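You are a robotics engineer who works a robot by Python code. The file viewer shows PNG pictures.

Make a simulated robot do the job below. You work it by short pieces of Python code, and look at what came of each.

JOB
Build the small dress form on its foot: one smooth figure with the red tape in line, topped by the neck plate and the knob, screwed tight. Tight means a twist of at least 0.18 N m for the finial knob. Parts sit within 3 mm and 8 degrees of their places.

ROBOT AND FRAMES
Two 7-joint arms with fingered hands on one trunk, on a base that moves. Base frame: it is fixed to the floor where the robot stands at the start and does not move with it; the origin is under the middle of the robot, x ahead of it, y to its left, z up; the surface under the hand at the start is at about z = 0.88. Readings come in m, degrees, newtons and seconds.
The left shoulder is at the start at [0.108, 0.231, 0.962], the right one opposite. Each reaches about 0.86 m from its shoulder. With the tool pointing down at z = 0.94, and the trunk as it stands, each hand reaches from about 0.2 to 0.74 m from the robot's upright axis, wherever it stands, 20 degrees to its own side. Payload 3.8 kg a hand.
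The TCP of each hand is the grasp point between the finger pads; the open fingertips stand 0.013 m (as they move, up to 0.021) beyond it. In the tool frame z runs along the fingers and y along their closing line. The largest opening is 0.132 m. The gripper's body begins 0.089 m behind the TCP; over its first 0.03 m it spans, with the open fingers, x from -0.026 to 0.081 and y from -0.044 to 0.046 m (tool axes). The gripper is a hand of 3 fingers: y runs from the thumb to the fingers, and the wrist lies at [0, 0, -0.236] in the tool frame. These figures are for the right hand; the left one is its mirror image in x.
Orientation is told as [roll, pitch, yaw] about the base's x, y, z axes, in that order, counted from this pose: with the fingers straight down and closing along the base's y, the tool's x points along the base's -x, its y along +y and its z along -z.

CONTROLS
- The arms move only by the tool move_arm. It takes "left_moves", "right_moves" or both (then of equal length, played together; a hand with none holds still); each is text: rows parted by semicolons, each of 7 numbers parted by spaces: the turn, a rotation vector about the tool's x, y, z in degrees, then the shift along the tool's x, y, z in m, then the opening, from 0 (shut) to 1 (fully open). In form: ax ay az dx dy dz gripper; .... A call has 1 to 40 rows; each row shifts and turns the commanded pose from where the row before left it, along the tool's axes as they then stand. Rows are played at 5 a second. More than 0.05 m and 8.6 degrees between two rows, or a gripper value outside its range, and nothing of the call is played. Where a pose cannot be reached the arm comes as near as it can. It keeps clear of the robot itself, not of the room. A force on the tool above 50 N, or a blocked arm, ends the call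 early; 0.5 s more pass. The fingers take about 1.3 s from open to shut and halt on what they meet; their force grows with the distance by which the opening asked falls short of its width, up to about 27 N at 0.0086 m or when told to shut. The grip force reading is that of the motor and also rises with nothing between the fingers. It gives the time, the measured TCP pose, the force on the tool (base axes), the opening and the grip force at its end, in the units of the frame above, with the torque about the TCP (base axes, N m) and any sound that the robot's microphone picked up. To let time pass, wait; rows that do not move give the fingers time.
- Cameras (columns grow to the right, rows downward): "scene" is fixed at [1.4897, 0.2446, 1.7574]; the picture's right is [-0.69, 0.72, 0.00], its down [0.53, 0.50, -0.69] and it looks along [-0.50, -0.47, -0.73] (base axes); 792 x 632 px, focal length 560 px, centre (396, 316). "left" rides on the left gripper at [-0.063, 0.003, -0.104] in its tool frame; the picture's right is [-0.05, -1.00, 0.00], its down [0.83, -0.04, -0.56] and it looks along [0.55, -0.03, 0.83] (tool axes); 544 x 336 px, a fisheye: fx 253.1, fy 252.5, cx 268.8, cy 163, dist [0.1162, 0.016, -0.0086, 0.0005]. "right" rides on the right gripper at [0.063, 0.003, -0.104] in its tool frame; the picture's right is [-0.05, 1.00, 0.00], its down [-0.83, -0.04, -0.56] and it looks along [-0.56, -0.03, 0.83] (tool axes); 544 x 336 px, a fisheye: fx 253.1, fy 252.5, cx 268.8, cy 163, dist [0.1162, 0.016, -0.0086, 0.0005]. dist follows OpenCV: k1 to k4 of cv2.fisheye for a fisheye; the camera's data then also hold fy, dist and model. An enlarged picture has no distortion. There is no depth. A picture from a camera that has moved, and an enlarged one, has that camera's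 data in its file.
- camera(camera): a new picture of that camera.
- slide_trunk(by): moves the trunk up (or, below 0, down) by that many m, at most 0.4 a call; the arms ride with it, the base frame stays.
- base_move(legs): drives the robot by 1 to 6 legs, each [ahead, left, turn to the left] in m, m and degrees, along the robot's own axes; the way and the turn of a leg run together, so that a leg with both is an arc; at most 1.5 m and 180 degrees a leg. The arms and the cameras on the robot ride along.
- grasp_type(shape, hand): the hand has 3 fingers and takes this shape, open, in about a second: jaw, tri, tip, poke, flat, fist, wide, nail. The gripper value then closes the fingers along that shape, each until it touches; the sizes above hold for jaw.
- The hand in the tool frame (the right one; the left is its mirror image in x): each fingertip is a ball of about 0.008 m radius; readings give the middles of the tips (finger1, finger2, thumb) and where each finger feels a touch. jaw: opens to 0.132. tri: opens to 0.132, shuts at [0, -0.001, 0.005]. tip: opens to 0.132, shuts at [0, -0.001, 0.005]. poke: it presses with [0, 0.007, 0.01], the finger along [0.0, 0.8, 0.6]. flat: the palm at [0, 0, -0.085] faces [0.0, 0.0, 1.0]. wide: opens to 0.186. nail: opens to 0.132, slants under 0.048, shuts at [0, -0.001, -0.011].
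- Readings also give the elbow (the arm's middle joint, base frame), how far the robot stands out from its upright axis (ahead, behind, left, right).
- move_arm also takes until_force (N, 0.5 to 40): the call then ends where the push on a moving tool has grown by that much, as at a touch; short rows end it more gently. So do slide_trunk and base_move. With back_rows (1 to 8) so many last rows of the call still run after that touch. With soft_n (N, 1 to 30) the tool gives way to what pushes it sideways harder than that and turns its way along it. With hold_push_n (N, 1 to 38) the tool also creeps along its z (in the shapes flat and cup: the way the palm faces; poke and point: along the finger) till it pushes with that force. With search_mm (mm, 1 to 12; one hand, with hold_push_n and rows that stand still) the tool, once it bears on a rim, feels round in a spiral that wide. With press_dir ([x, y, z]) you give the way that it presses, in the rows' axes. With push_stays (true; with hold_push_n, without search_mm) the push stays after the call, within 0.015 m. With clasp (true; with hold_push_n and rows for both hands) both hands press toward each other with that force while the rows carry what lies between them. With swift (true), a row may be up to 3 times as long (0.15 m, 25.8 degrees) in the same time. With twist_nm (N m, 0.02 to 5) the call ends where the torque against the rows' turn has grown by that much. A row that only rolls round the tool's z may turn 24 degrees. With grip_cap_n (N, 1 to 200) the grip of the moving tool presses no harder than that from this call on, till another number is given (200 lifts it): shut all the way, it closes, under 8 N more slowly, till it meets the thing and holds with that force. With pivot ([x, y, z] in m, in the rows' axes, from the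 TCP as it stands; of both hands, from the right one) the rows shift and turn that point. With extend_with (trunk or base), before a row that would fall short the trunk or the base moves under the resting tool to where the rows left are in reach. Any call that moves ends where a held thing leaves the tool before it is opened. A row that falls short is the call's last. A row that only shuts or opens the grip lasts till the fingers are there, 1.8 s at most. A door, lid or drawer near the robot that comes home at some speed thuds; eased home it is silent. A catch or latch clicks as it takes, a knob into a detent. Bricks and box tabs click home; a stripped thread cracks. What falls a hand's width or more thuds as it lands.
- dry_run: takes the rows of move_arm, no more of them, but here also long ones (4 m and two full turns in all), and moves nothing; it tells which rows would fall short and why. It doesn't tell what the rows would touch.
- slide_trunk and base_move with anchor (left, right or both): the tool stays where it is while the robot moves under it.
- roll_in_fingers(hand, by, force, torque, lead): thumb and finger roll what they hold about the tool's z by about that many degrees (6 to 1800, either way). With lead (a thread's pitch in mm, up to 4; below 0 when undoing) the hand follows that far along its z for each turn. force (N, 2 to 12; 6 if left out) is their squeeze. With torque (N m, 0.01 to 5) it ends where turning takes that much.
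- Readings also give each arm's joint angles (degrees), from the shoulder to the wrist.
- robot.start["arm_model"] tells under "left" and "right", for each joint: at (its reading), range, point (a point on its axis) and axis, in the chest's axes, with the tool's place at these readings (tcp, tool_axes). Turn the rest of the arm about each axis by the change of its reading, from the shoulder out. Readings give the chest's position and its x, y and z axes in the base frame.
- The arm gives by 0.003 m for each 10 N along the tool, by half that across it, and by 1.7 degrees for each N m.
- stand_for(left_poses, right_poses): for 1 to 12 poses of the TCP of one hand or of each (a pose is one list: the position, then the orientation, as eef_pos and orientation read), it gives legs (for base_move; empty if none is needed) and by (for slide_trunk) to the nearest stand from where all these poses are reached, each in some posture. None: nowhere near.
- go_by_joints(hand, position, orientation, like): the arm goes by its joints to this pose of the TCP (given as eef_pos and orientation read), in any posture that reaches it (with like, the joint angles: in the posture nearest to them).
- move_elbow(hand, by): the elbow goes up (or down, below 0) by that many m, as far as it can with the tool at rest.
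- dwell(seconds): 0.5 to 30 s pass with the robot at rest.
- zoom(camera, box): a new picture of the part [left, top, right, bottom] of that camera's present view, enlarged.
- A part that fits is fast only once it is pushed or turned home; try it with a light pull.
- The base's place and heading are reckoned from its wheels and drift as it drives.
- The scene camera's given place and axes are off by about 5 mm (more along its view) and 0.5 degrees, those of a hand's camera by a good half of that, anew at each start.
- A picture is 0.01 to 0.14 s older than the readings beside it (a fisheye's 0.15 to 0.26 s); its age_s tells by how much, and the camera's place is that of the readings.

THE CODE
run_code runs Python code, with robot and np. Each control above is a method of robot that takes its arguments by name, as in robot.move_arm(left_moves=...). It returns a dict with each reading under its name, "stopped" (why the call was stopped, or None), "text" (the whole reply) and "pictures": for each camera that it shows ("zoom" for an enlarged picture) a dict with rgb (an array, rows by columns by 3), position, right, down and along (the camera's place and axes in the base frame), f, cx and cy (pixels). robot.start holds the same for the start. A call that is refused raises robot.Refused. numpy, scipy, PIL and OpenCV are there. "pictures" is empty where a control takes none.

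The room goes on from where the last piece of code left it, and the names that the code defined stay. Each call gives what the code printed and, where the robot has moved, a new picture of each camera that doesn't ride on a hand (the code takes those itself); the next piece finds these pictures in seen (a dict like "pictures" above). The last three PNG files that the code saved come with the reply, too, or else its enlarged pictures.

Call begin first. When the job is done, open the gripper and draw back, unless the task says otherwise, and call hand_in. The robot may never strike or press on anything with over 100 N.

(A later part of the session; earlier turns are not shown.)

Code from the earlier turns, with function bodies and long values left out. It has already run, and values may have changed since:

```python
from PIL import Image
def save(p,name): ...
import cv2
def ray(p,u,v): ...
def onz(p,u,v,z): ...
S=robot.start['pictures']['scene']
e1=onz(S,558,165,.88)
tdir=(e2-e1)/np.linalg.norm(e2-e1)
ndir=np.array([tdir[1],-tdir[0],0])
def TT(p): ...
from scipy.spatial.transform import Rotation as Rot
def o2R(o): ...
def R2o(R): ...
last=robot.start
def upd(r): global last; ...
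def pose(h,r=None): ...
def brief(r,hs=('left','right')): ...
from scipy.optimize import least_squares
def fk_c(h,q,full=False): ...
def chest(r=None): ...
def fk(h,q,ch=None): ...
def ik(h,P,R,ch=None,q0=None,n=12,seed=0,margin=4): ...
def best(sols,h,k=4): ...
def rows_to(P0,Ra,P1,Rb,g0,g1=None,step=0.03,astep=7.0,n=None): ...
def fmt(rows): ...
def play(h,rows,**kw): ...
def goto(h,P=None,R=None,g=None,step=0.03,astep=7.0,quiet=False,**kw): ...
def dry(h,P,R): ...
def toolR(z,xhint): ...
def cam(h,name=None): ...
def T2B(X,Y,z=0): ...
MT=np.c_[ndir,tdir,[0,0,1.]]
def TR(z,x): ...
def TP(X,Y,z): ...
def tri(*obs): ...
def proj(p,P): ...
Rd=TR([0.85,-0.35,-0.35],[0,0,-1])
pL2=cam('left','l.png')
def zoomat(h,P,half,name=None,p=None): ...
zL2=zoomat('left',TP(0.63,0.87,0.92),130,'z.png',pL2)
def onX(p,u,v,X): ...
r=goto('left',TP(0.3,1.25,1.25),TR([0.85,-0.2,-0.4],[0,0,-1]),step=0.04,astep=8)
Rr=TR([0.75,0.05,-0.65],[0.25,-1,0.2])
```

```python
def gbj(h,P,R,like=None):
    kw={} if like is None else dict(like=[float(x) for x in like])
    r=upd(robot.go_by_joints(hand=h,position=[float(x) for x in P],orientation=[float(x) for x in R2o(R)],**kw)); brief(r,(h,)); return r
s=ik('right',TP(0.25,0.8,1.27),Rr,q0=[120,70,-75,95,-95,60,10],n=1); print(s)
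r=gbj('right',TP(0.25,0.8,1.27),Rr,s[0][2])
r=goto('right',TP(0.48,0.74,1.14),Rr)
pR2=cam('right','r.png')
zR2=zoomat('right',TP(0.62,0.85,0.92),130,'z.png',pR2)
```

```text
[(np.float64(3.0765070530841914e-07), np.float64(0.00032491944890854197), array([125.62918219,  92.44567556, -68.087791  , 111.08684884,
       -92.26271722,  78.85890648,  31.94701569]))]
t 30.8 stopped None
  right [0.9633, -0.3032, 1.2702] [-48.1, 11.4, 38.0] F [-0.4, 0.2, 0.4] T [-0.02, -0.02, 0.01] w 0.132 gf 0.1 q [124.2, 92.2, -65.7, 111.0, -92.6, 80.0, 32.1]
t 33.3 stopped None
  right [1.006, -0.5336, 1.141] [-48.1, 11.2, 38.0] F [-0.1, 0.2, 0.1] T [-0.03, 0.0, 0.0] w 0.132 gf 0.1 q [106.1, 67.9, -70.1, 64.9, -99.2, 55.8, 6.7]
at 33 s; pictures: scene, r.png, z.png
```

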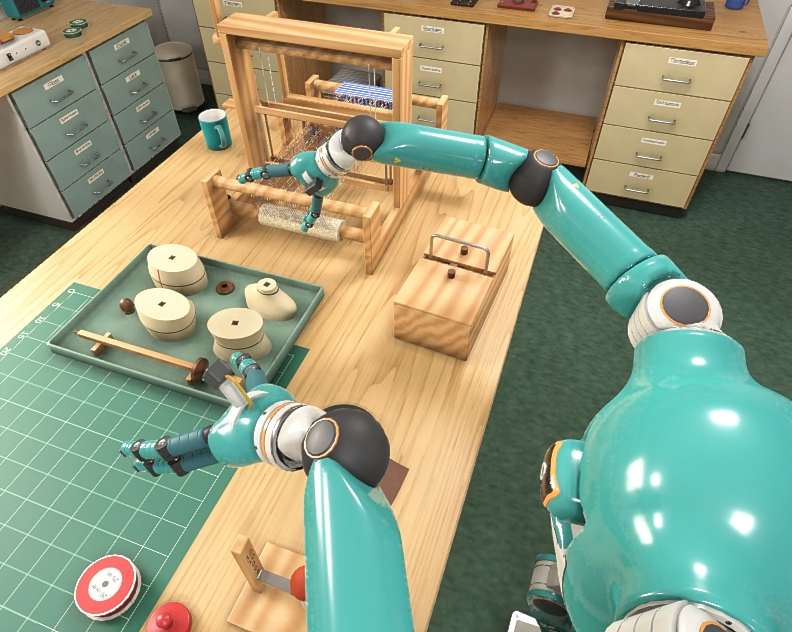

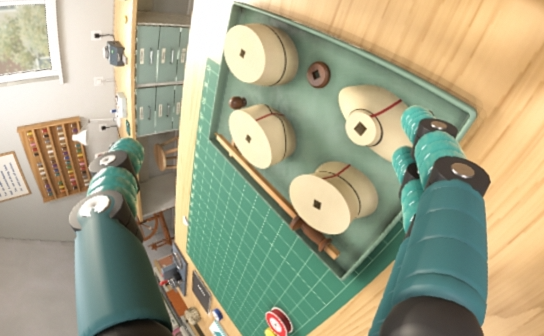

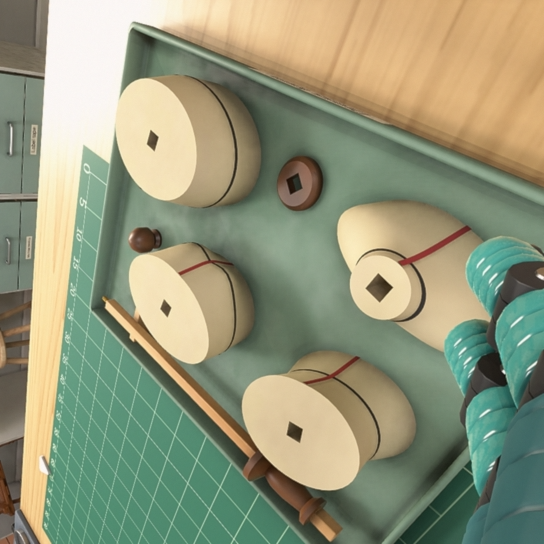

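```python
C0=dict(A=TP(0.76,0.77,0.92),B=TP(0.69,0.90,0.92),C=TP(0.525,0.90,0.92),D=TP(0.515,0.785,0.92))
ZR={k:zoomat('right',v,50,None,pR2) for k,v in C0.items()}
def mosaic(ps,name,cols=2):
    ims=[np.asarray(p['rgb'] if isinstance(p,dict) else p).astype(np.uint8) for p in ps]
    H=max(i.shape[0] for i in ims);W=max(i.shape[1] for i in ims);rows=(len(ims)+cols-1)//cols
    M=np.zeros((H*rows,W*cols,3),np.uint8)
    for i,im in enumerate(ims): M[(i//cols)*H:(i//cols)*H+im.shape[0],(i%cols)*W:(i%cols)*W+im.shape[1]]=im
    Image.fromarray(M).save(name)
mosaic(ZR.values(),'zr.png')
r=goto('right',TP(0.25,0.76,1.25),Rr)
r=goto('left',TP(0.5,1.04,1.08),TR([0.8,-0.5,-0.2],[0,0,-1]))
pL3=cam('left')
ZL={k:zoomat('left',v,55,None,pL3) for k,v in C0.items()}
mosaic(ZL.values(),'zl.png')
```

```text
t 35.5 stopped None
  right [0.9253, -0.3199, 1.249] [-48.2, 11.3, 38.5] F [0.6, -0.1, -0.2] T [-0.01, -0.01, 0.01] w 0.132 gf 0.0 q [115.0, 98.7, -60.6, 111.7, -91.2, 75.3, 25.7]
t 38.4 stopped None
  left [1.2855, -0.4352, 1.0803] [1.4, -78.0, -99.0] F [0.5, 0.3, -1.0] T [-0.01, 0.0, -0.01] w 0.132 gf 0.1 q [102.7, 35.4, -79.9, 64.2, -157.2, 19.1, -16.6]
at 38 s; pictures: scene, zr.png, zl.png
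```

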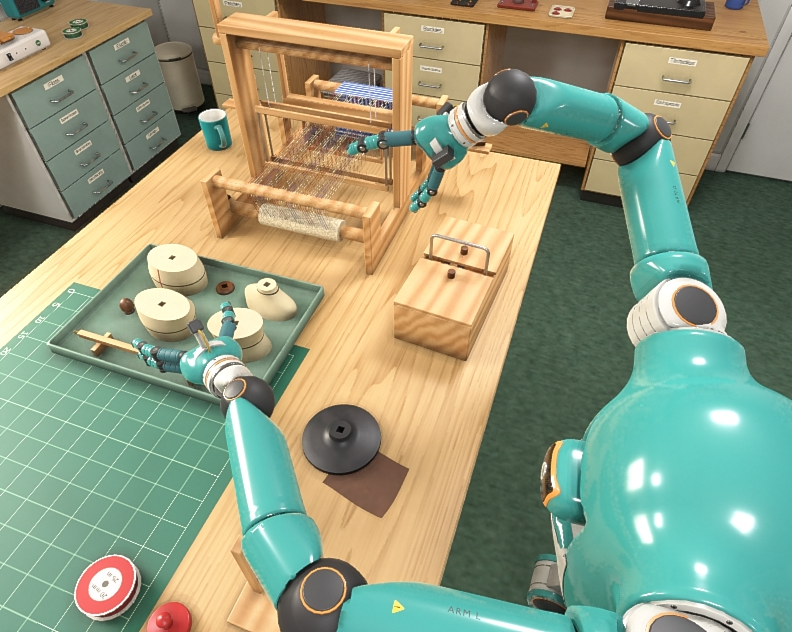

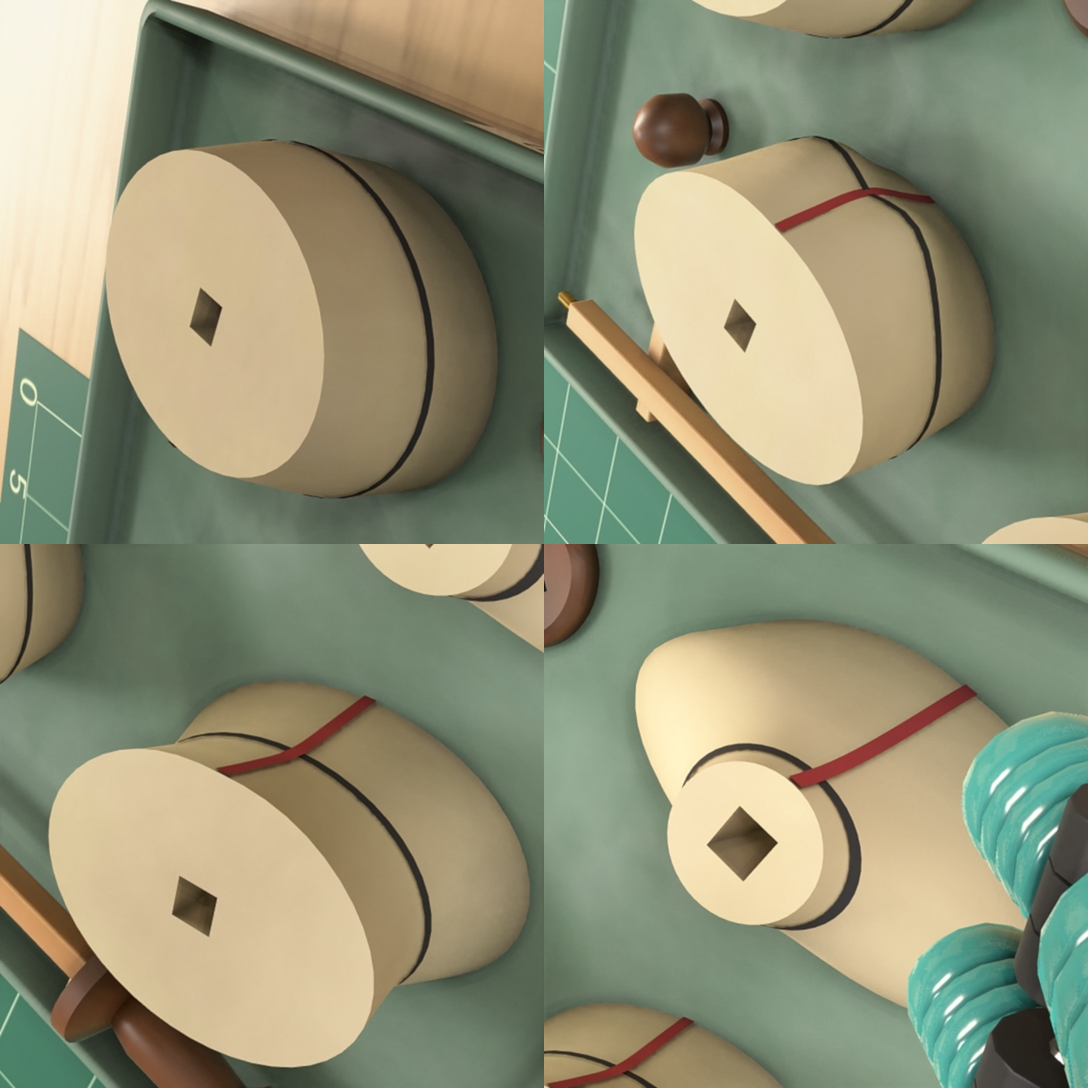

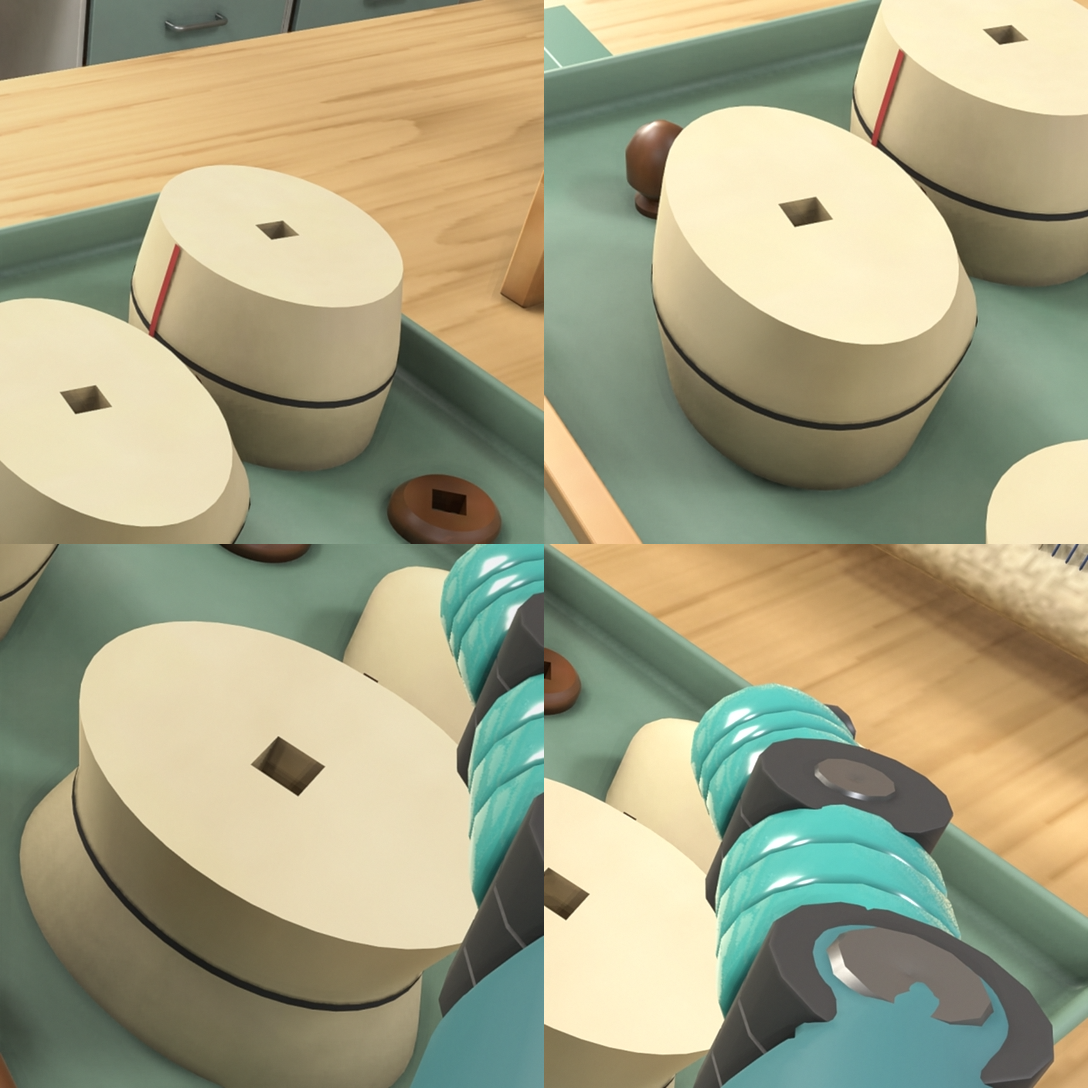

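```python
off=dict(A=(0,0),B=(544,0),C=(0,544),D=(544,544))
def o_(k,pts): return np.array(pts,float)-np.array(off[k])
hr=dict(A=[(203,287),(222,307),(211,346),(189,326)],B=[(736,298),(756,322),(745,352),(724,327)],C=[(179,875),(217,892),(210,937),(172,918)],D=[(740,805),(778,843),(744,881),(707,844)])
hl=dict(A=[(256,225),(283,220),(298,234),(270,239)],B=[(779,203),(814,196),(832,219),(796,227)],C=[(278,736),(324,764),(299,796),(251,767)])
Hc={}
for k in 'ABC':
    a=o_(k,hr[k]).mean(0);b=o_(k,hl[k]).mean(0); x,e=tri((ZR[k],*a),(ZL[k],*b)); Hc[k]=x;print(k,TT(x),e)
x,e=tri((ZR['D'],*o_('D',hr['D']).mean(0)),(zL2,417,330));Hc['D']=x;print('D',TT(x),e)
def TTf(p): return np.array([(p-e1)@ndir,(p-e1)@tdir,p[2]])
def ell(p,pts,z):
    Q=np.array([TTf(onz(p,u,v,z))[:2] for u,v in pts]);(cx,cy),(a,b),an=cv2.fitEllipse((Q*1000).astype(np.float32));return np.round([cx,cy,a,b,an],1)
def sq(p,pts,z):
    Q=np.array([TTf(onz(p,u,v,z))[:2] for u,v in pts]);d=np.roll(Q,-1,0)-Q;an=np.arctan2(d[:,1],d[:,0]);
    return Q.mean(0).round(4),(np.linalg.norm(d,axis=1)*1000).round(1),round(float(np.degrees(np.angle(np.exp(4j*an).sum())/4)),1)
tr=dict(A=[(190,150),(150,162),(120,205),(106,280),(115,350),(150,420),(200,466),(245,478),(290,455),(318,400),(324,350),(310,280),(280,215),(240,168)],
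B=[(680,171),(645,188),(635,225),(648,290),(690,375),(750,445),(820,485),(853,465),(862,420),(845,340),(810,270),(777,228),(730,187)],
C=[(135,749),(75,772),(49,835),(70,920),(130,995),(220,1050),(305,1067),(360,1035),(373,975),(350,900),(295,820),(220,772)],
D=[(735,761),(685,785),(667,838),(690,897),(752,925),(805,902),(823,850),(795,782)])
for k in 'ABCD': print(k,'top',ell(ZR[k],o_(k,tr[k]),Hc[k][2]),sq(ZR[k],o_(k,hr[k]),Hc[k][2]))
tp=dict(B=[(778,228),(932,201)],C=[(222,774),(370,700)],D=[(797,783),(970,689)])
for k in 'BCD':
    a,b=o_(k,tp[k]); print(k,'tape top rel hole',(TTf(onz(ZR[k],*a,Hc[k][2]))-TTf(Hc[k])).round(4),'bottom',(TTf(onz(ZR[k],*b,0.885))-TTf(Hc[k])).round(4))
print('A tape',(TTf(onz(ZL['A'],179,246,Hc['A'][2]))-TTf(Hc['A'])).round(4))
x,e=tri((zR2,294,183),(zL2,336,250));print('plate',TT(x),e)
x,e=tri((zR2,141,239),(zL2,171,166));print('knob ball',TT(x),e)
x,e=tri((zR2,104,298),(zL2,73,156));print('tip',TT(x),e)
```

```text
A [0.751 0.778 0.953] [0.001, 0.001]
B [0.687 0.909 0.953] [0.0009, 0.0009]
C [0.517 0.912 0.956] [0.0001, 0.0001]
D [0.516 0.784 0.949] [0.0009, 0.0009]
A top [753.7 779.3  88.5 119.7  83.4] (array([0.7532, 0.7786]), array([11.5, 12.7, 13.2, 13.7]), -10.9)
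B top [687.8 907.8  77.  130.2  80.9] (array([0.6882, 0.9094]), array([12. , 13.1, 12.8, 13.3]), -8.8)
C top [517.1 911.8  84.4 109.8 107.4] (array([0.5169, 0.9118]), array([12.8, 14.4, 13.1, 14.2]), 18.9)
D top [515.  784.6  38.5  40.6  79.5] (array([0.515 , 0.7844]), array([12.9, 12.6, 13. , 12.8]), -12.8)
B tape top rel hole [-0.0049 -0.0395  0.    ] bottom [-0.0048 -0.0399 -0.0684]
C tape top rel hole [ 0.0101 -0.0404  0.    ] bottom [ 0.0104 -0.043  -0.071 ]
D tape top rel hole [-0.0056 -0.0188  0.    ] bottom [-0.0091 -0.039  -0.0642]
A tape [0.0043 0.0439 0.    ]
plate [0.641 0.77  0.894] [0.0011, 0.0011]
knob ball [0.804 0.9   0.907] [0.0009, 0.0009]
tip [0.845 1.002 0.915] [0.0007, 0.0007]
at 38 s; pictures: none, as the robot has not moved
```

```python
yaw0=dict(A=-7,B=-9,C=17,D=-12)
bl=dict(A=[(320,470),(270,463),(360,448),(240,448)],B=[(820,489),(760,472),(700,428),(880,477),(900,460)],C=[(20,860),(35,920),(90,1000),(170,1060),(400,1075),(416,1040)],D=[])
br=dict(A=[(497,360),(490,290),(465,230),(480,430),(440,475)],B=[(995,330),(985,280),(960,228),(932,201),(985,385)],C=[(290,682),(370,700),(450,755),(510,825),(529,885),(515,940),(240,690)],D=[(820,619),(900,645),(970,689),(740,624)])
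for k in 'ABCD':
    Q=[TTf(onz(ZL[k],*p,0.885)) for p in (o_(k,bl[k]) if bl[k] else [])]+[TTf(onz(ZR[k],*p,0.885)) for p in o_(k,br[k])]
    if k=='D': Q+=[TTf(onz(zL2,*p,0.885)) for p in [(343,335),(355,385),(385,420),(415,431)]]
    Q=np.array(Q)[:,:2]-TTf(Hc[k])[:2]; a=np.radians(yaw0[k]); Q=Q@np.array([[np.cos(a),-np.sin(a)],[np.sin(a),np.cos(a)]])
    s=np.linalg.lstsq(Q**2,np.ones(len(Q)),rcond=None)[0]; print(k,'bottom',(2000/np.sqrt(s)).round(1),(Q*1000).round(0).tolist())
zp=zoomat('left',TP(0.5,1.005,0.91),70,'z.png',pL3)
```

```text
A bottom [132.3  96.8] [[-68.0, 8.0], [-57.0, 24.0], [-62.0, -16.0], [-44.0, 30.0], [-61.0, -19.0], [-47.0, -35.0], [-28.0, -45.0], [-65.0, 3.0], [-57.0, 24.0]]
B bottom [106.6  81.1] [[-51.0, 12.0], [-38.0, 27.0], [-13.0, 38.0], [-53.0, -8.0], [-48.0, -18.0], [-45.0, -22.0], [-32.0, -33.0], [-14.0, -41.0], [2.0, -40.0], [-52.0, -3.0]]
C bottom [118.6  87. ] [[52.0, 20.0], [37.0, 33.0], [12.0, 42.0], [-12.0, 42.0], [-58.0, 5.0], [-57.0, -7.0], [24.0, -40.0], [-3.0, -44.0], [-29.0, -37.0], [-50.0, -24.0], [-59.0, -9.0], [-60.0, 9.0], [42.0, -31.0]]
D bottom [126.8  80.1] [[42.0, -30.0], [20.0, -38.0], [-1.0, -40.0], [60.0, -16.0], [34.0, 34.0], [-16.0, 39.0], [-50.0, 24.0], [-63.0, 1.0]]
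at 38 s; pictures: z.png
```

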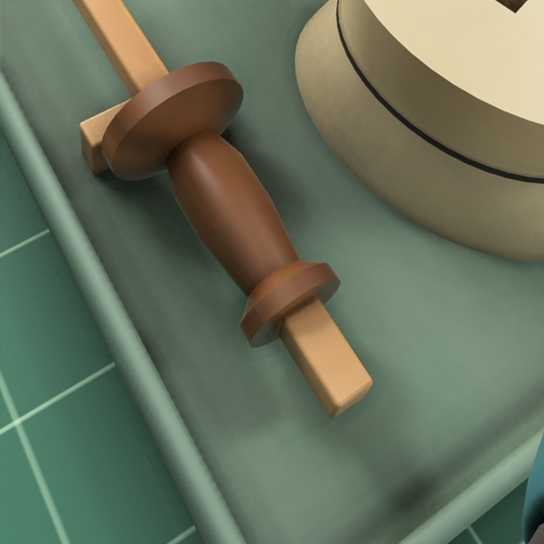

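```python
for u,v in [(645,160),(648,190),(660,218),(672,235),(645,245),(625,285),(597,320),(575,385)]:
    o,d=ray(S,u,v); s=-(o[:2]@d[:2])/(d[:2]@d[:2]); p=o+s*d; print((u,v),p.round(3),round(np.hypot(*p[:2]),3))
for u,v in [(582,197),(686,218),(725,170)]: print('desk',TT(onz(S,u,v,0)))
print('stool',TT(onz(pL2,235,17,0.6)))
r=goto('left',TP(0.46,1.04,1.06),TR([0.6,-0.05,-0.8],[-1,0,0]))
pL4=cam('left','l.png')
zp2=zoomat('left',TP(0.52,1.005,0.91),80,'z.png',pL4)
r=goto('left',TP(0.27,1.06,1.05),TR([0.45,-0.1,-0.8],[-1,0,0]))
pL5=cam('left')
zf1=zoomat('left',TP(0.243,1.037,0.913),40,'z2.png',pL5)
```

```text
(645, 160) [ 0.061 -0.196  0.952] 0.206
(648, 190) [ 0.047 -0.165  0.865] 0.171
(660, 218) [ 0.027 -0.11   0.787] 0.114
(672, 235) [ 0.013 -0.064  0.743] 0.066
(645, 245) [ 0.03  -0.119  0.684] 0.123
(625, 285) [ 0.033 -0.129  0.516] 0.133
(597, 320) [ 0.048 -0.168  0.333] 0.174
(575, 385) [ 0.044 -0.158 -0.04 ] 0.164
desk [-0.138 -1.23   0.   ]
desk [-0.667 -1.217  0.   ]
desk [-0.88  -1.772  0.   ]
stool [2.037 0.609 0.6  ]
t 41.1 stopped None
  left [1.2694, -0.3914, 1.0619] [-5.0, -36.5, -62.7] F [-0.5, -0.3, -1.0] T [0.04, 0.01, 0.01] w 0.132 gf 0.1 q [120.2, 15.9, -84.4, 33.8, -98.1, 64.9, -40.8]
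t 42.9 stopped None
  left [1.2083, -0.2139, 1.0494] [-8.3, -29.5, -61.3] F [-0.1, 0.3, -0.9] T [0.02, -0.02, -0.02] w 0.132 gf 0.1 q [124.0, 41.7, -85.9, 97.2, -98.8, 72.7, -1.6]
at 43 s; pictures: scene, l.png, z.png, z2.png
```

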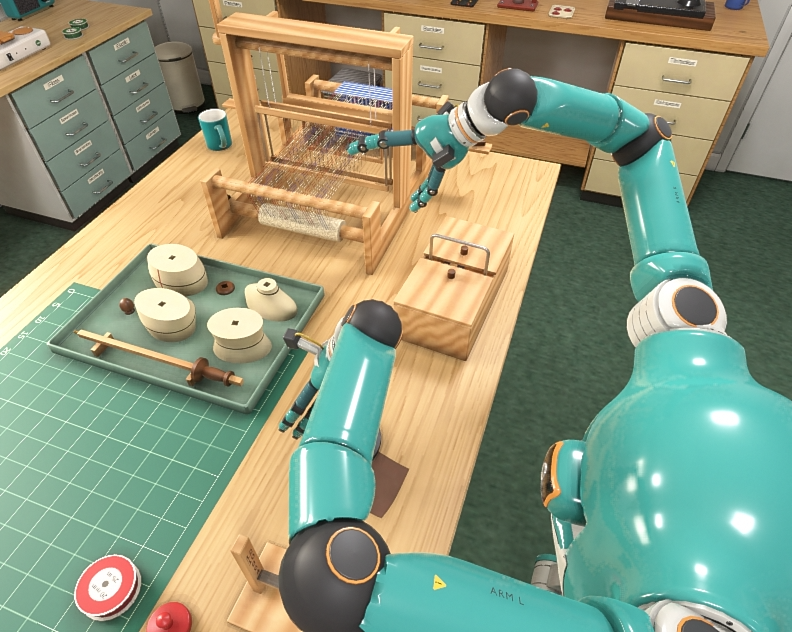

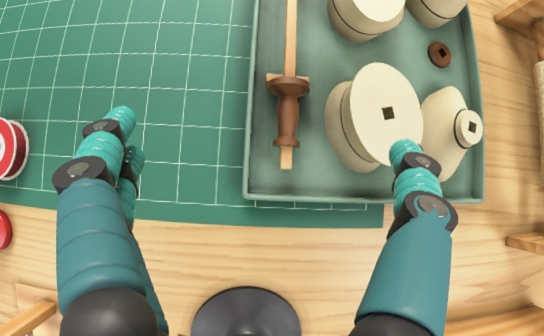

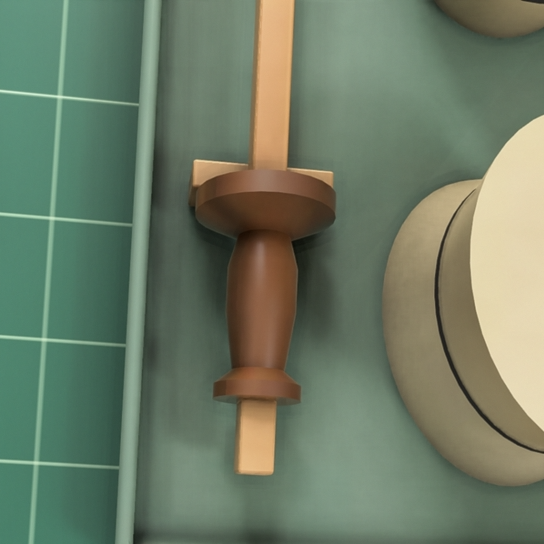

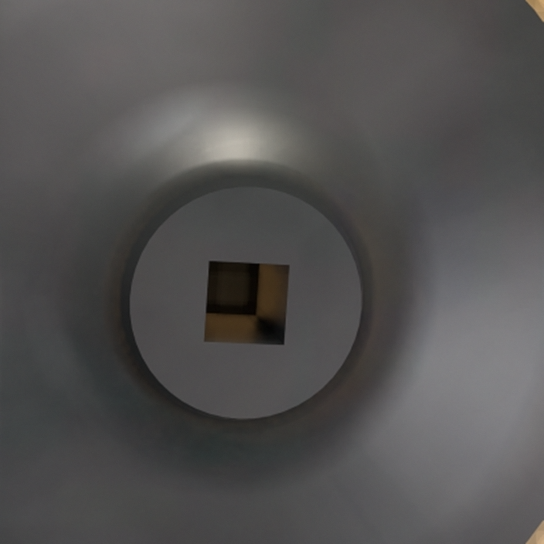

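```python
r=goto('left',TP(0.2,1.05,1.02),TR([0.9,-0.1,-0.3],[0,0,-1]))
pL6=cam('left')
zf2=zoomat('left',TP(0.243,1.037,0.913),40,'z2.png',pL6)
x,e=tri((zp2,254,474),(zp,354,394)); print('tenon end top',TTf(x).round(4),e)
x,e=tri((zp2,235,473),(zp,335,407)); print('tenon end top L',TTf(x).round(4),e)
x,e=tri((zp2,273,475),(zp,372,380)); print('tenon end top R',TTf(x).round(4),e)
for n,(u,v) in dict(smallL=(213,392),smallR=(301,394),gripL=(226,290),gripR=(298,285),bigL=(196,205),bigR=(336,207),shL=(250,165),shR=(288,165),sh2L=(257,2),sh2R=(294,2)).items(): print(n,TTf(onz(zp2,u,v,0.912)).round(4))
```

```text
t 44.7 stopped None
  left [1.1693, -0.1525, 1.02] [0.1, -71.5, -72.0] F [0.7, -0.2, -0.1] T [0.0, -0.03, 0.03] w 0.132 gf 0.1 q [126.6, 27.8, -105.7, 127.9, -149.4, 98.8, 42.3]
tenon end top [0.4563 1.0119 0.9332] [0.002, 0.002]
tenon end top L [0.4562 1.0182 0.9355] [0.0019, 0.0019]
tenon end top R [0.4564 1.0058 0.9319] [0.0022, 0.0022]
smallL [0.4822 1.0224 0.912 ]
smallR [0.4831 0.9922 0.912 ]
gripL [0.5173 1.0193 0.912 ]
gripR [0.5207 0.9945 0.912 ]
bigL [0.5459 1.0307 0.912 ]
bigR [0.5489 0.982  0.912 ]
shL [0.5613 1.0126 0.912 ]
shR [0.5624 0.9994 0.912 ]
sh2L [0.6193 1.0122 0.912 ]
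sh2R [0.6207 0.9992 0.912 ]
at 45 s; pictures: scene, z2.png
```

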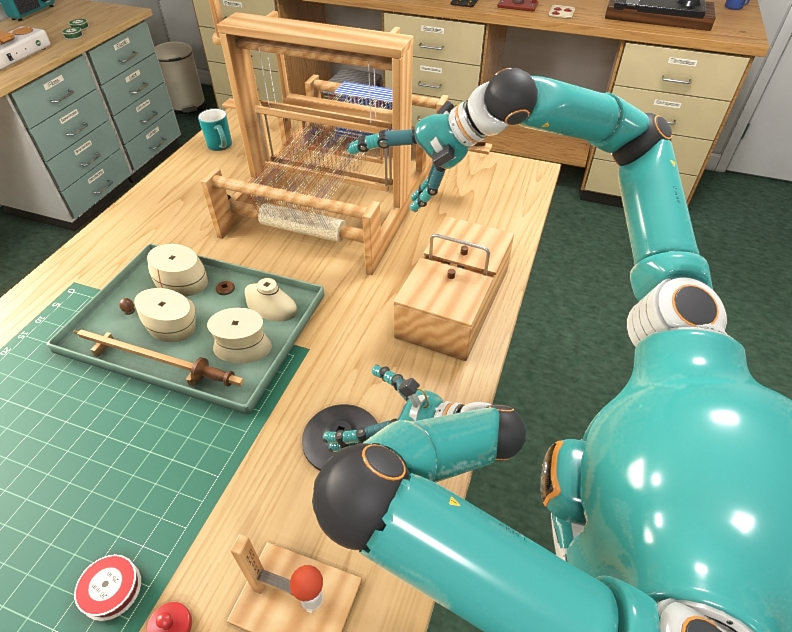

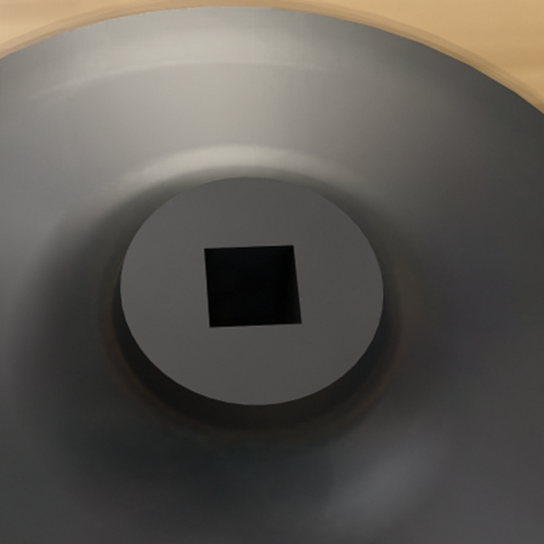

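```python
from scipy.ndimage import map_coordinates,gaussian_filter
def refine_quad(p,q,w=8,it=2,sign=None):
    im=gaussian_filter(np.asarray(p['rgb']).astype(float),(1,1,0)); q=np.array(q,float)
    for _ in range(it):
        L=[];c=q.mean(0)
        for i in range(4):
            a,b=q[i],q[(i+1)%4];t=(b-a)/np.linalg.norm(b-a);n=np.array([t[1],-t[0]])
            if n@(a-c)<0:n=-n
            s=np.arange(-w,w+.01,.25);pts=[]
            for f in np.linspace(.18,.82,14):
                x=a+(b-a)*f;xy=x[None]+s[:,None]*n
                v=np.stack([map_coordinates(im[...,ch],[xy[:,1],xy[:,0]],order=1) for ch in range(3)],1)
                g=np.gradient(v,axis=0); g=np.linalg.norm(g,axis=1) if sign is None else sign*g[:,2]
                j=np.argmax(g);m=(g>0.7*g[j])&(np.abs(s-s[j])<2.5);pts.append(x+n*np.sum(s[m]*g[m])/np.sum(g[m]))
            vx,vy,x0,y0=cv2.fitLine(np.float32(pts),cv2.DIST_L1,0,.01,.01).ravel();L.append(np.array([vy,-vx,vx*y0-vy*x0]))
        q=np.array([(lambda h:h[:2]/h[2])(np.cross(L[i-1],L[i])) for i in range(4)]); w=max(3,w/2)
    return q
def draw(p,polys,col=(255,0,0),closed=True,pts=None):
    im=np.ascontiguousarray(np.asarray(p['rgb'] if isinstance(p,dict) else p).astype(np.uint8)).copy()
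    for q in polys: cv2.polylines(im,[np.int32(np.array(q)*16)],closed,col,1,cv2.LINE_AA,4)
    for u,v in (pts if pts is not None else []): cv2.drawMarker(im,(int(round(u)),int(round(v))),(0,255,0),cv2.MARKER_CROSS,9,1)
    return im
q1=refine_quad(zf1,[(209,260),(290,265),(284,345),(204,341)],sign=1);q2=refine_quad(zf2,[(204,248),(294,245),(302,323),(209,327)],sign=1)
FQ=[]
for a,b in zip(q1,q2):
    x,e=tri((zf1,*a),(zf2,*b));FQ.append(x);print(TTf(x).round(4),e)
FQ=np.array(FQ)
print(sq(zf1,q1,FQ[:,2].mean()),sq(zf2,q2,FQ[:,2].mean()))
CAL={'left':[],'right':[]}
def calview(h,P,R,**kw):
    r=goto(h,P,R,quiet=True,**kw); r=upd(robot.dwell(seconds=0.5)); p=cam(h); z=zoomat(h,FQ.mean(0),40,None,p)
    q=refine_quad(z,proj(z,FQ),w=26,it=4,sign=1); CAL[h].append((z,pose(h),q)); print(r[h+'_joint angles'],TT(np.array(r[h+'_elbow'])),(q-proj(z,FQ)).mean(0).round(1)); return draw(z,[q])
F0=TTf(FQ.mean(0));print(F0)
def viewpose(h,target,z,xh,dist):
    R=TR(z,xh); sx=-1 if h=='left' else 1
    c=np.array([sx*0.063,0.003,-0.104]); al=np.array([-sx*0.55,-0.03,0.83]); return target-R@(c+al*dist),R
vs=[([0.9,-0.1,-0.3],[0,0,-1],0.22),([0.45,-0.1,-0.8],[-1,0,0],0.2),([0.5,-0.5,-0.7],[-1,1,0],0.2),([0.2,-0.3,-0.9],[0,1,0],0.22),([0.3,0.0,-0.9],[0,-1,0],0.22),([0.7,0.1,-0.7],[0,-1,0],0.25),([0.45,-0.1,-0.8],[-1,0,0],0.35)]
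for z,xh,d in vs:
    P,R=viewpose('left',FQ.mean(0),z,xh,d); print(TT(P),best(ik('left',P,R,q0=last['left_joint angles'],n=1),'left'))
```

```text
[0.2457 1.047  0.9169] [0.0003, 0.0003]
[0.2455 1.0348 0.9168] [0.0003, 0.0003]
[0.2333 1.035  0.9167] [0.0004, 0.0004]
[0.2336 1.0472 0.9167] [0.0004, 0.0004]
(array([0.2395, 1.0414]), array([12.1, 12.2, 12.1, 12.1]), -1.2) (array([0.2396, 1.0406]), array([12.1, 12.2, 12.2, 12.3]), -1.0)
[0.23952138 1.04101288 0.91679229]
[0.184 1.051 0.997] [array([ 124.,   25., -108.,  129., -152.,  102.,   46.])]
[0.25  1.054 0.993] [array([ 121.,   40.,  -91.,  102., -104.,   69.,    6.])]
[0.234 1.051 0.994] [array([ 121.,   54., -100.,  118., -124.,   39.,  -22.])]
[0.223 1.01  1.008] [array([ 141.,   36., -115.,   93.,  -56.,   41., -112.])]
[0.211 1.099 0.99 ] [array([111.,  43., -76., 104., -98.,  87.,  87.])]
[0.158 1.105 0.992] [array([ 112.,   36.,  -82.,  129., -124.,  105.,  117.])]
[0.262 1.076 1.14 ] [array([125.,  45., -73.,  94., -94.,  85., -10.])]
at 45 s; pictures: none, as the robot has not moved
```

```python
vs=[([0.9,-0.1,-0.3],[0,0,-1],0.24),([0.45,-0.1,-0.8],[-1,0,0],0.2),([0.5,-0.5,-0.7],[-1,1,0],0.22),([0.2,-0.3,-0.9],[0,1,0],0.23),([0.45,-0.1,-0.8],[-1,0,0],0.35),([0.3,0.0,-0.9],[0,-1,0],0.24),([0.7,0.1,-0.7],[0,-1,0],0.29),([0.7,-0.1,-0.6],[-1,0,0],0.3)]
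ims=[]
for z,xh,d in vs:
    P,R=viewpose('left',FQ.mean(0),z,xh,d); ims.append(calview('left',P,R,astep=8))
mosaic([cv2.resize(i,(360,360)) for i in ims],'m.png',4)
```

```text
[130.3, 24.3, -109.0, 131.9, -146.4, 101.4, 49.9] [0.072 1.27  1.28 ] [-0.8 20.8]
[126.8, 39.7, -97.3, 102.4, -100.8, 63.3, 7.3] [0.074 1.36  1.288] [-7.5 -9.2]
[123.8, 55.8, -99.7, 118.3, -118.7, 38.8, -24.7] [0.05  1.445 1.283] [ -6.9 -18.2]
[129.3, 39.8, -97.2, 93.6, -72.2, 53.8, -104.4] [0.066 1.354 1.301] [-18.8 -22.7]
[151.0, 43.9, -110.2, 93.8, -70.8, 59.4, -13.3] [-1.000e-03  1.357e+00  1.398e+00] [  4.  -16.2]
[147.7, 40.6, -120.5, 106.7, -71.5, 51.1, 82.4] [0.017 1.343 1.379] [ -3.9 -11.4]
[151.7, 33.7, -113.9, 134.2, -108.2, 70.9, 135.9] [0.004 1.302 1.396] [-21.7  -9.5]
[150.9, 42.9, -110.8, 125.8, -113.8, 62.4, 38.6] [-0.002  1.35   1.402] [ 3.1 -5.5]
at 64 s; pictures: scene, m.png
```

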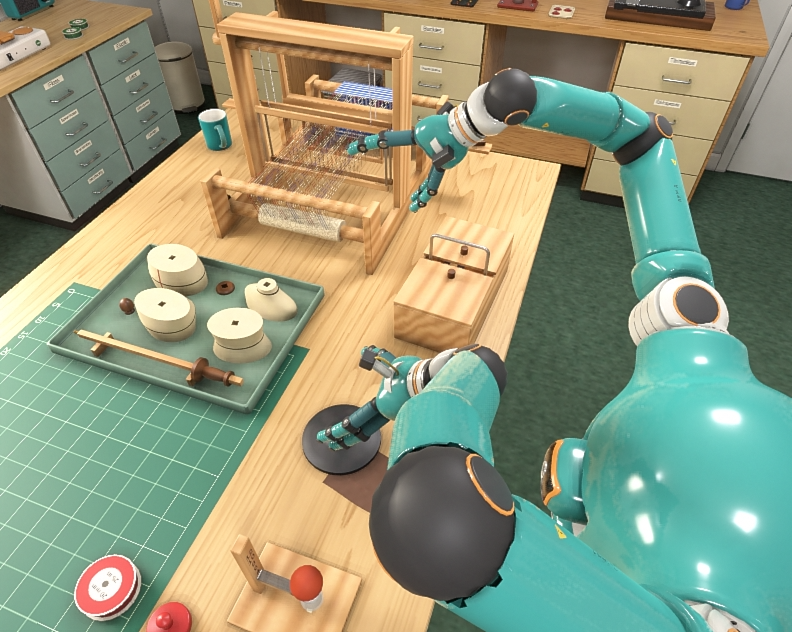

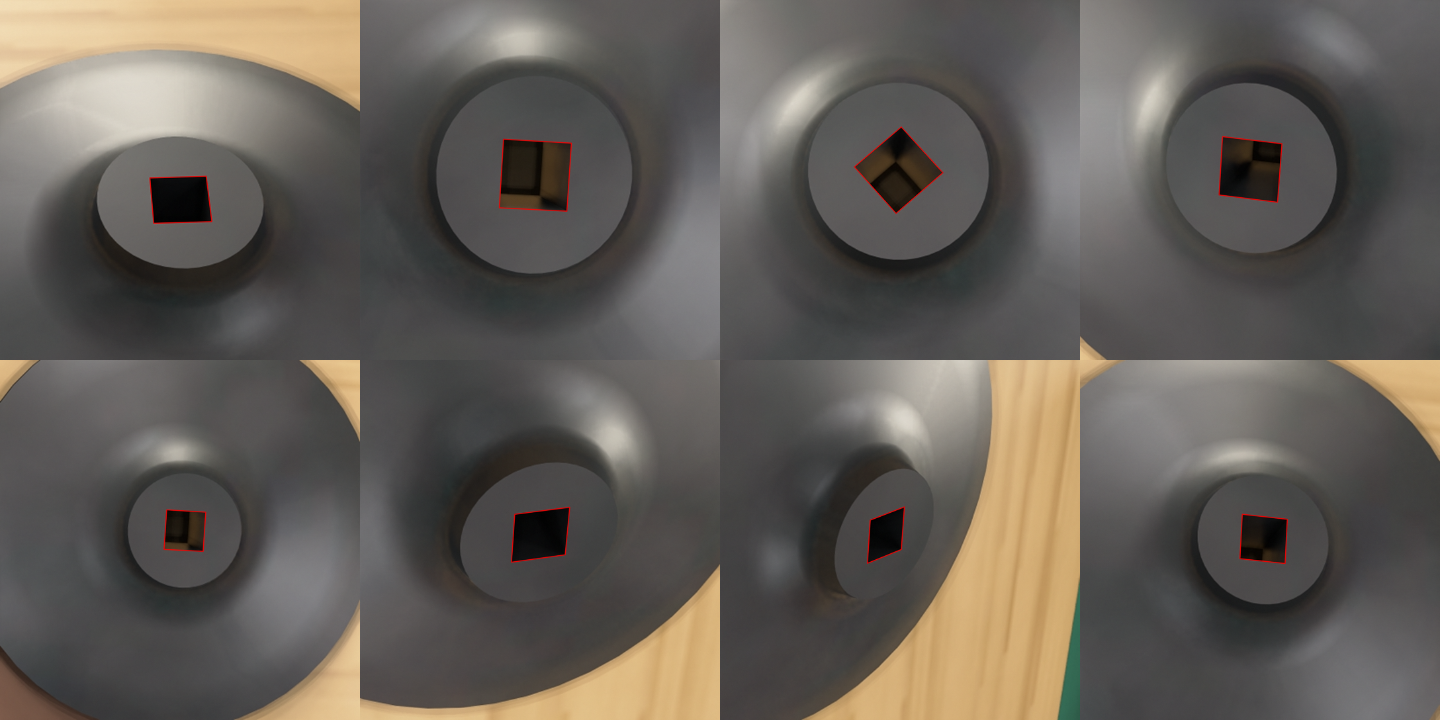

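```python
def camR(p): return np.c_[p['right'],p['down'],p['along']]
for z,(P,R),q in CAL['left']:
    print((R.T@(z['position']-P)).round(4),Rot.from_matrix(R.T@camR(z)).as_rotvec(degrees=True).round(2))
r=goto('left',TP(0.2,1.45,1.25),TR([0.8,0.1,-0.5],[0,0,-1]),quiet=True)
vs=[([0.45,0.1,-0.8],[0,-1,0],0.26),([0.45,0.1,-0.8],[1,0,0],0.2),([0.9,0.2,-0.3],[0,0,1],0.24),([0.5,0.5,-0.7],[1,1,0],0.22),([0.2,0.3,-0.9],[0,1,0],0.23),([0.45,0.1,-0.8],[1,0,0],0.35),([0.3,0.0,-0.9],[0,-1,0],0.24),([0.7,0.1,-0.6],[1,0,0],0.3)]
q0=last['right_joint angles']
for z,xh,d in vs:
    P,R=viewpose('right',FQ.mean(0),z,xh,d); s=ik('right',P,R,q0=q0,n=1);q0=s[0][2]; pts=fk('right',q0)[2];print(TT(P),best(s,'right'),'wrist',TT(pts[5]))
```

```text
[-0.0622  0.0041 -0.1042] [-26.09  27.35 -90.08]
[-0.0625  0.0036 -0.1037] [-26.05  27.16 -89.95]
[-0.0632  0.003  -0.104 ] [-25.7   27.3  -90.01]
[-0.0627  0.0034 -0.1047] [-25.97  27.14 -90.03]
[-0.0642  0.0042 -0.1021] [-25.86  27.45 -89.87]
[-0.0628  0.0025 -0.1024] [-25.92  27.26 -90.03]
[-0.0631  0.0038 -0.1032] [-25.91  27.25 -89.99]
[-0.0624  0.004  -0.1035] [-25.81  27.22 -90.21]
[0.185 0.949 1.004] [array([ 107.,   72.,  -77.,  132., -107.,   74.,   87.])] wrist [0.07  0.924 1.209]
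[0.25  1.028 0.993] [array([ 113.,   55.,  -85.,  113., -108.,   71.,   -0.])] wrist [0.135 1.003 1.198]
[0.173 1.022 1.012] [('FAIL', np.float64(0.01), np.float64(9.6), array([ 161.,    3., -143.,  140., -143.,   78.,   93.]))] wrist [-0.047  1.019  1.076]
[0.231 1.028 1.013] [array([ 152.,   56., -143.,  123., -160.,   10.,   22.])] wrist [0.113 0.909 1.18 ]
[0.221 1.075 1.017] [('FAIL', np.float64(0.007), np.float64(18.3), array([ 153.,   47., -143.,  114., -160.,   -7.,  -14.]))] wrist [0.146 0.947 1.194]
[0.262 1.006 1.14 ] [array([ 161.,   52., -130.,  103.,  -62.,   47.,  -24.])] wrist [0.147 0.98  1.345]
[0.205 0.972 1.006] [array([ 157.,   47., -139.,  114.,  -66.,   38.,   71.])] wrist [0.131 0.972 1.23 ]
[0.197 1.007 1.086] [array([ 166.,   51., -134.,  136., -122.,   46.,   44.])] wrist [0.019 0.981 1.239]
at 67 s; pictures: scene
```

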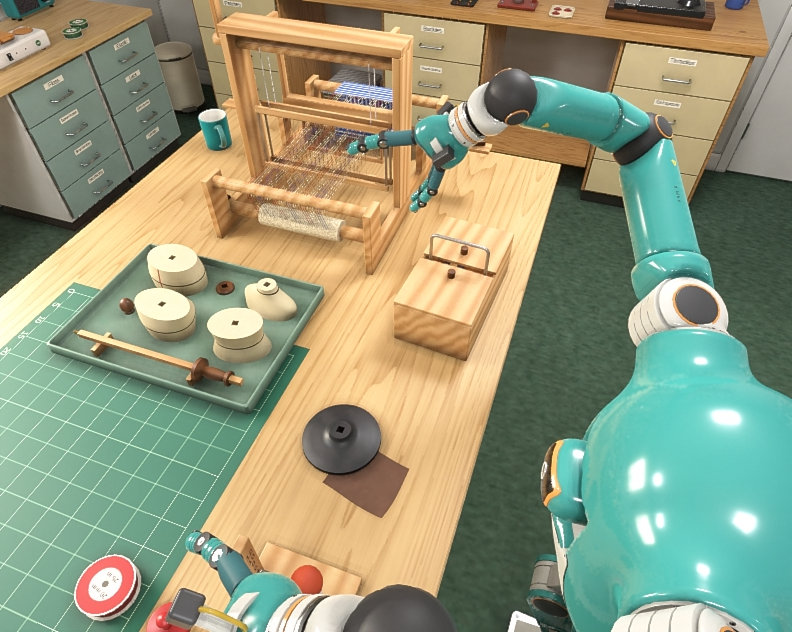

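```python
def corr(p,c):
    q=dict(p); Rc=camR(p); q['position']=np.array(p['position'])+Rc@c[:3]; Rn=Rc@Rot.from_rotvec(c[3:]).as_matrix()
    q['right'],q['down'],q['along']=Rn.T; return q
def square(c,yaw,s):
    a=np.radians(yaw);ex=MT@[np.cos(a),np.sin(a),0];ey=MT@[-np.sin(a),np.cos(a),0]
    return np.array([c+s/2*(i*ex+j*ey) for i,j in [(1,1),(1,-1),(-1,-1),(-1,1)]])
def calfit(hs):
    def res(x):
        Q=square(x[:3],x[3],x[4]);o=[]
        for i,h in enumerate(hs):
            c=x[5+6*i:11+6*i]
            for z,_,q in CAL[h]: o.append((proj(corr(z,c),Q)-q).ravel())
            o.append(c[:3]/0.003*1.0);o.append(c[3:]/np.radians(.3)*1.0)
        return np.concatenate(o)
    o=least_squares(res,np.r_[FQ.mean(0),-1,0.0122,np.zeros(6*len(hs))],x_scale='jac');x=o.x
    print('hole',TTf(x[:3]).round(4),x[3:5].round(4))
    for i,h in enumerate(hs):
        c=x[5+6*i:11+6*i];print(h,(c[:3]*1000).round(2),np.degrees(c[3:]).round(2),[(proj(corr(z,c),square(x[:3],x[3],x[4]))-q).mean(0).round(1).tolist() for z,_,q in CAL[h]])
    return x
x=calfit(['left'])
vs=[([0.45,0.1,-0.8],[0,-1,0],0.28),([0.45,0.1,-0.8],[1,0,0],0.2),([0.8,0.3,-0.45],[0,0,1],0.22),([0.45,0.2,-0.8],[1,1,0],0.22),([0.3,0.1,-0.9],[0,1,0],0.23),([0.45,0.1,-0.8],[1,0,0],0.35),([0.3,0.0,-0.9],[0,-1,0],0.24),([0.7,0.1,-0.6],[1,0,0],0.3)]
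r=goto('right',TP(0.22,0.95,1.2),TR([0.45,0.1,-0.8],[0,-1,0]),quiet=True)
ims=[]
for z,xh,d in vs:
    P,R=viewpose('right',FQ.mean(0),z,xh,d); t=dry('right',P,R)
    if not t.startswith('every'): print(t[:200]); continue
    ims.append(calview('right',P,R,astep=8))
mosaic([cv2.resize(i,(360,360)) for i in ims],'m.png',4)
```

```text
hole [0.2418 1.0388 0.9106] [-0.9085  0.0131]
left [  4.03  -3.91 -12.18] [-0.8  -0.61 -0.3 ] [[1.7, -4.6], [4.3, -4.6], [-5.7, 8.7], [3.0, -1.3], [1.9, -2.0], [-4.3, 0.9], [0.6, 2.2], [-1.5, 0.7]]
[108.4, 76.1, -74.9, 133.7, -103.5, 75.1, 84.9] [-0.011  0.621  1.239] [  2.3 -18.6]
[113.9, 55.1, -84.9, 113.1, -107.3, 70.8, 0.0] [0.061 0.718 1.244] [19.2 -9.9]
[105.8, 63.7, -92.5, 143.2, -161.0, 74.7, 12.0] [0.035 0.665 1.207] [12.  22.2]
[125.0, 53.9, -96.7, 114.2, -102.8, 57.6, -44.0] [0.049 0.737 1.296] [2.9 3. ]
[128.3, 44.2, -95.7, 103.0, -84.4, 65.3, -95.1] [0.062 0.79  1.303] [-10.8  -5.7]
[137.8, 60.5, -95.5, 103.2, -82.4, 68.8, -16.1] [0.003 0.718 1.349] [-0.2  1.5]
[135.1, 60.5, -107.0, 115.9, -85.0, 64.0, 80.4] [0.019 0.712 1.326] [  5.9 -25.1]
[147.1, 61.5, -111.8, 135.9, -119.4, 63.3, 30.5] [-0.018  0.718  1.377] [10.7  6.1]
at 91 s; pictures: scene, m.png
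```

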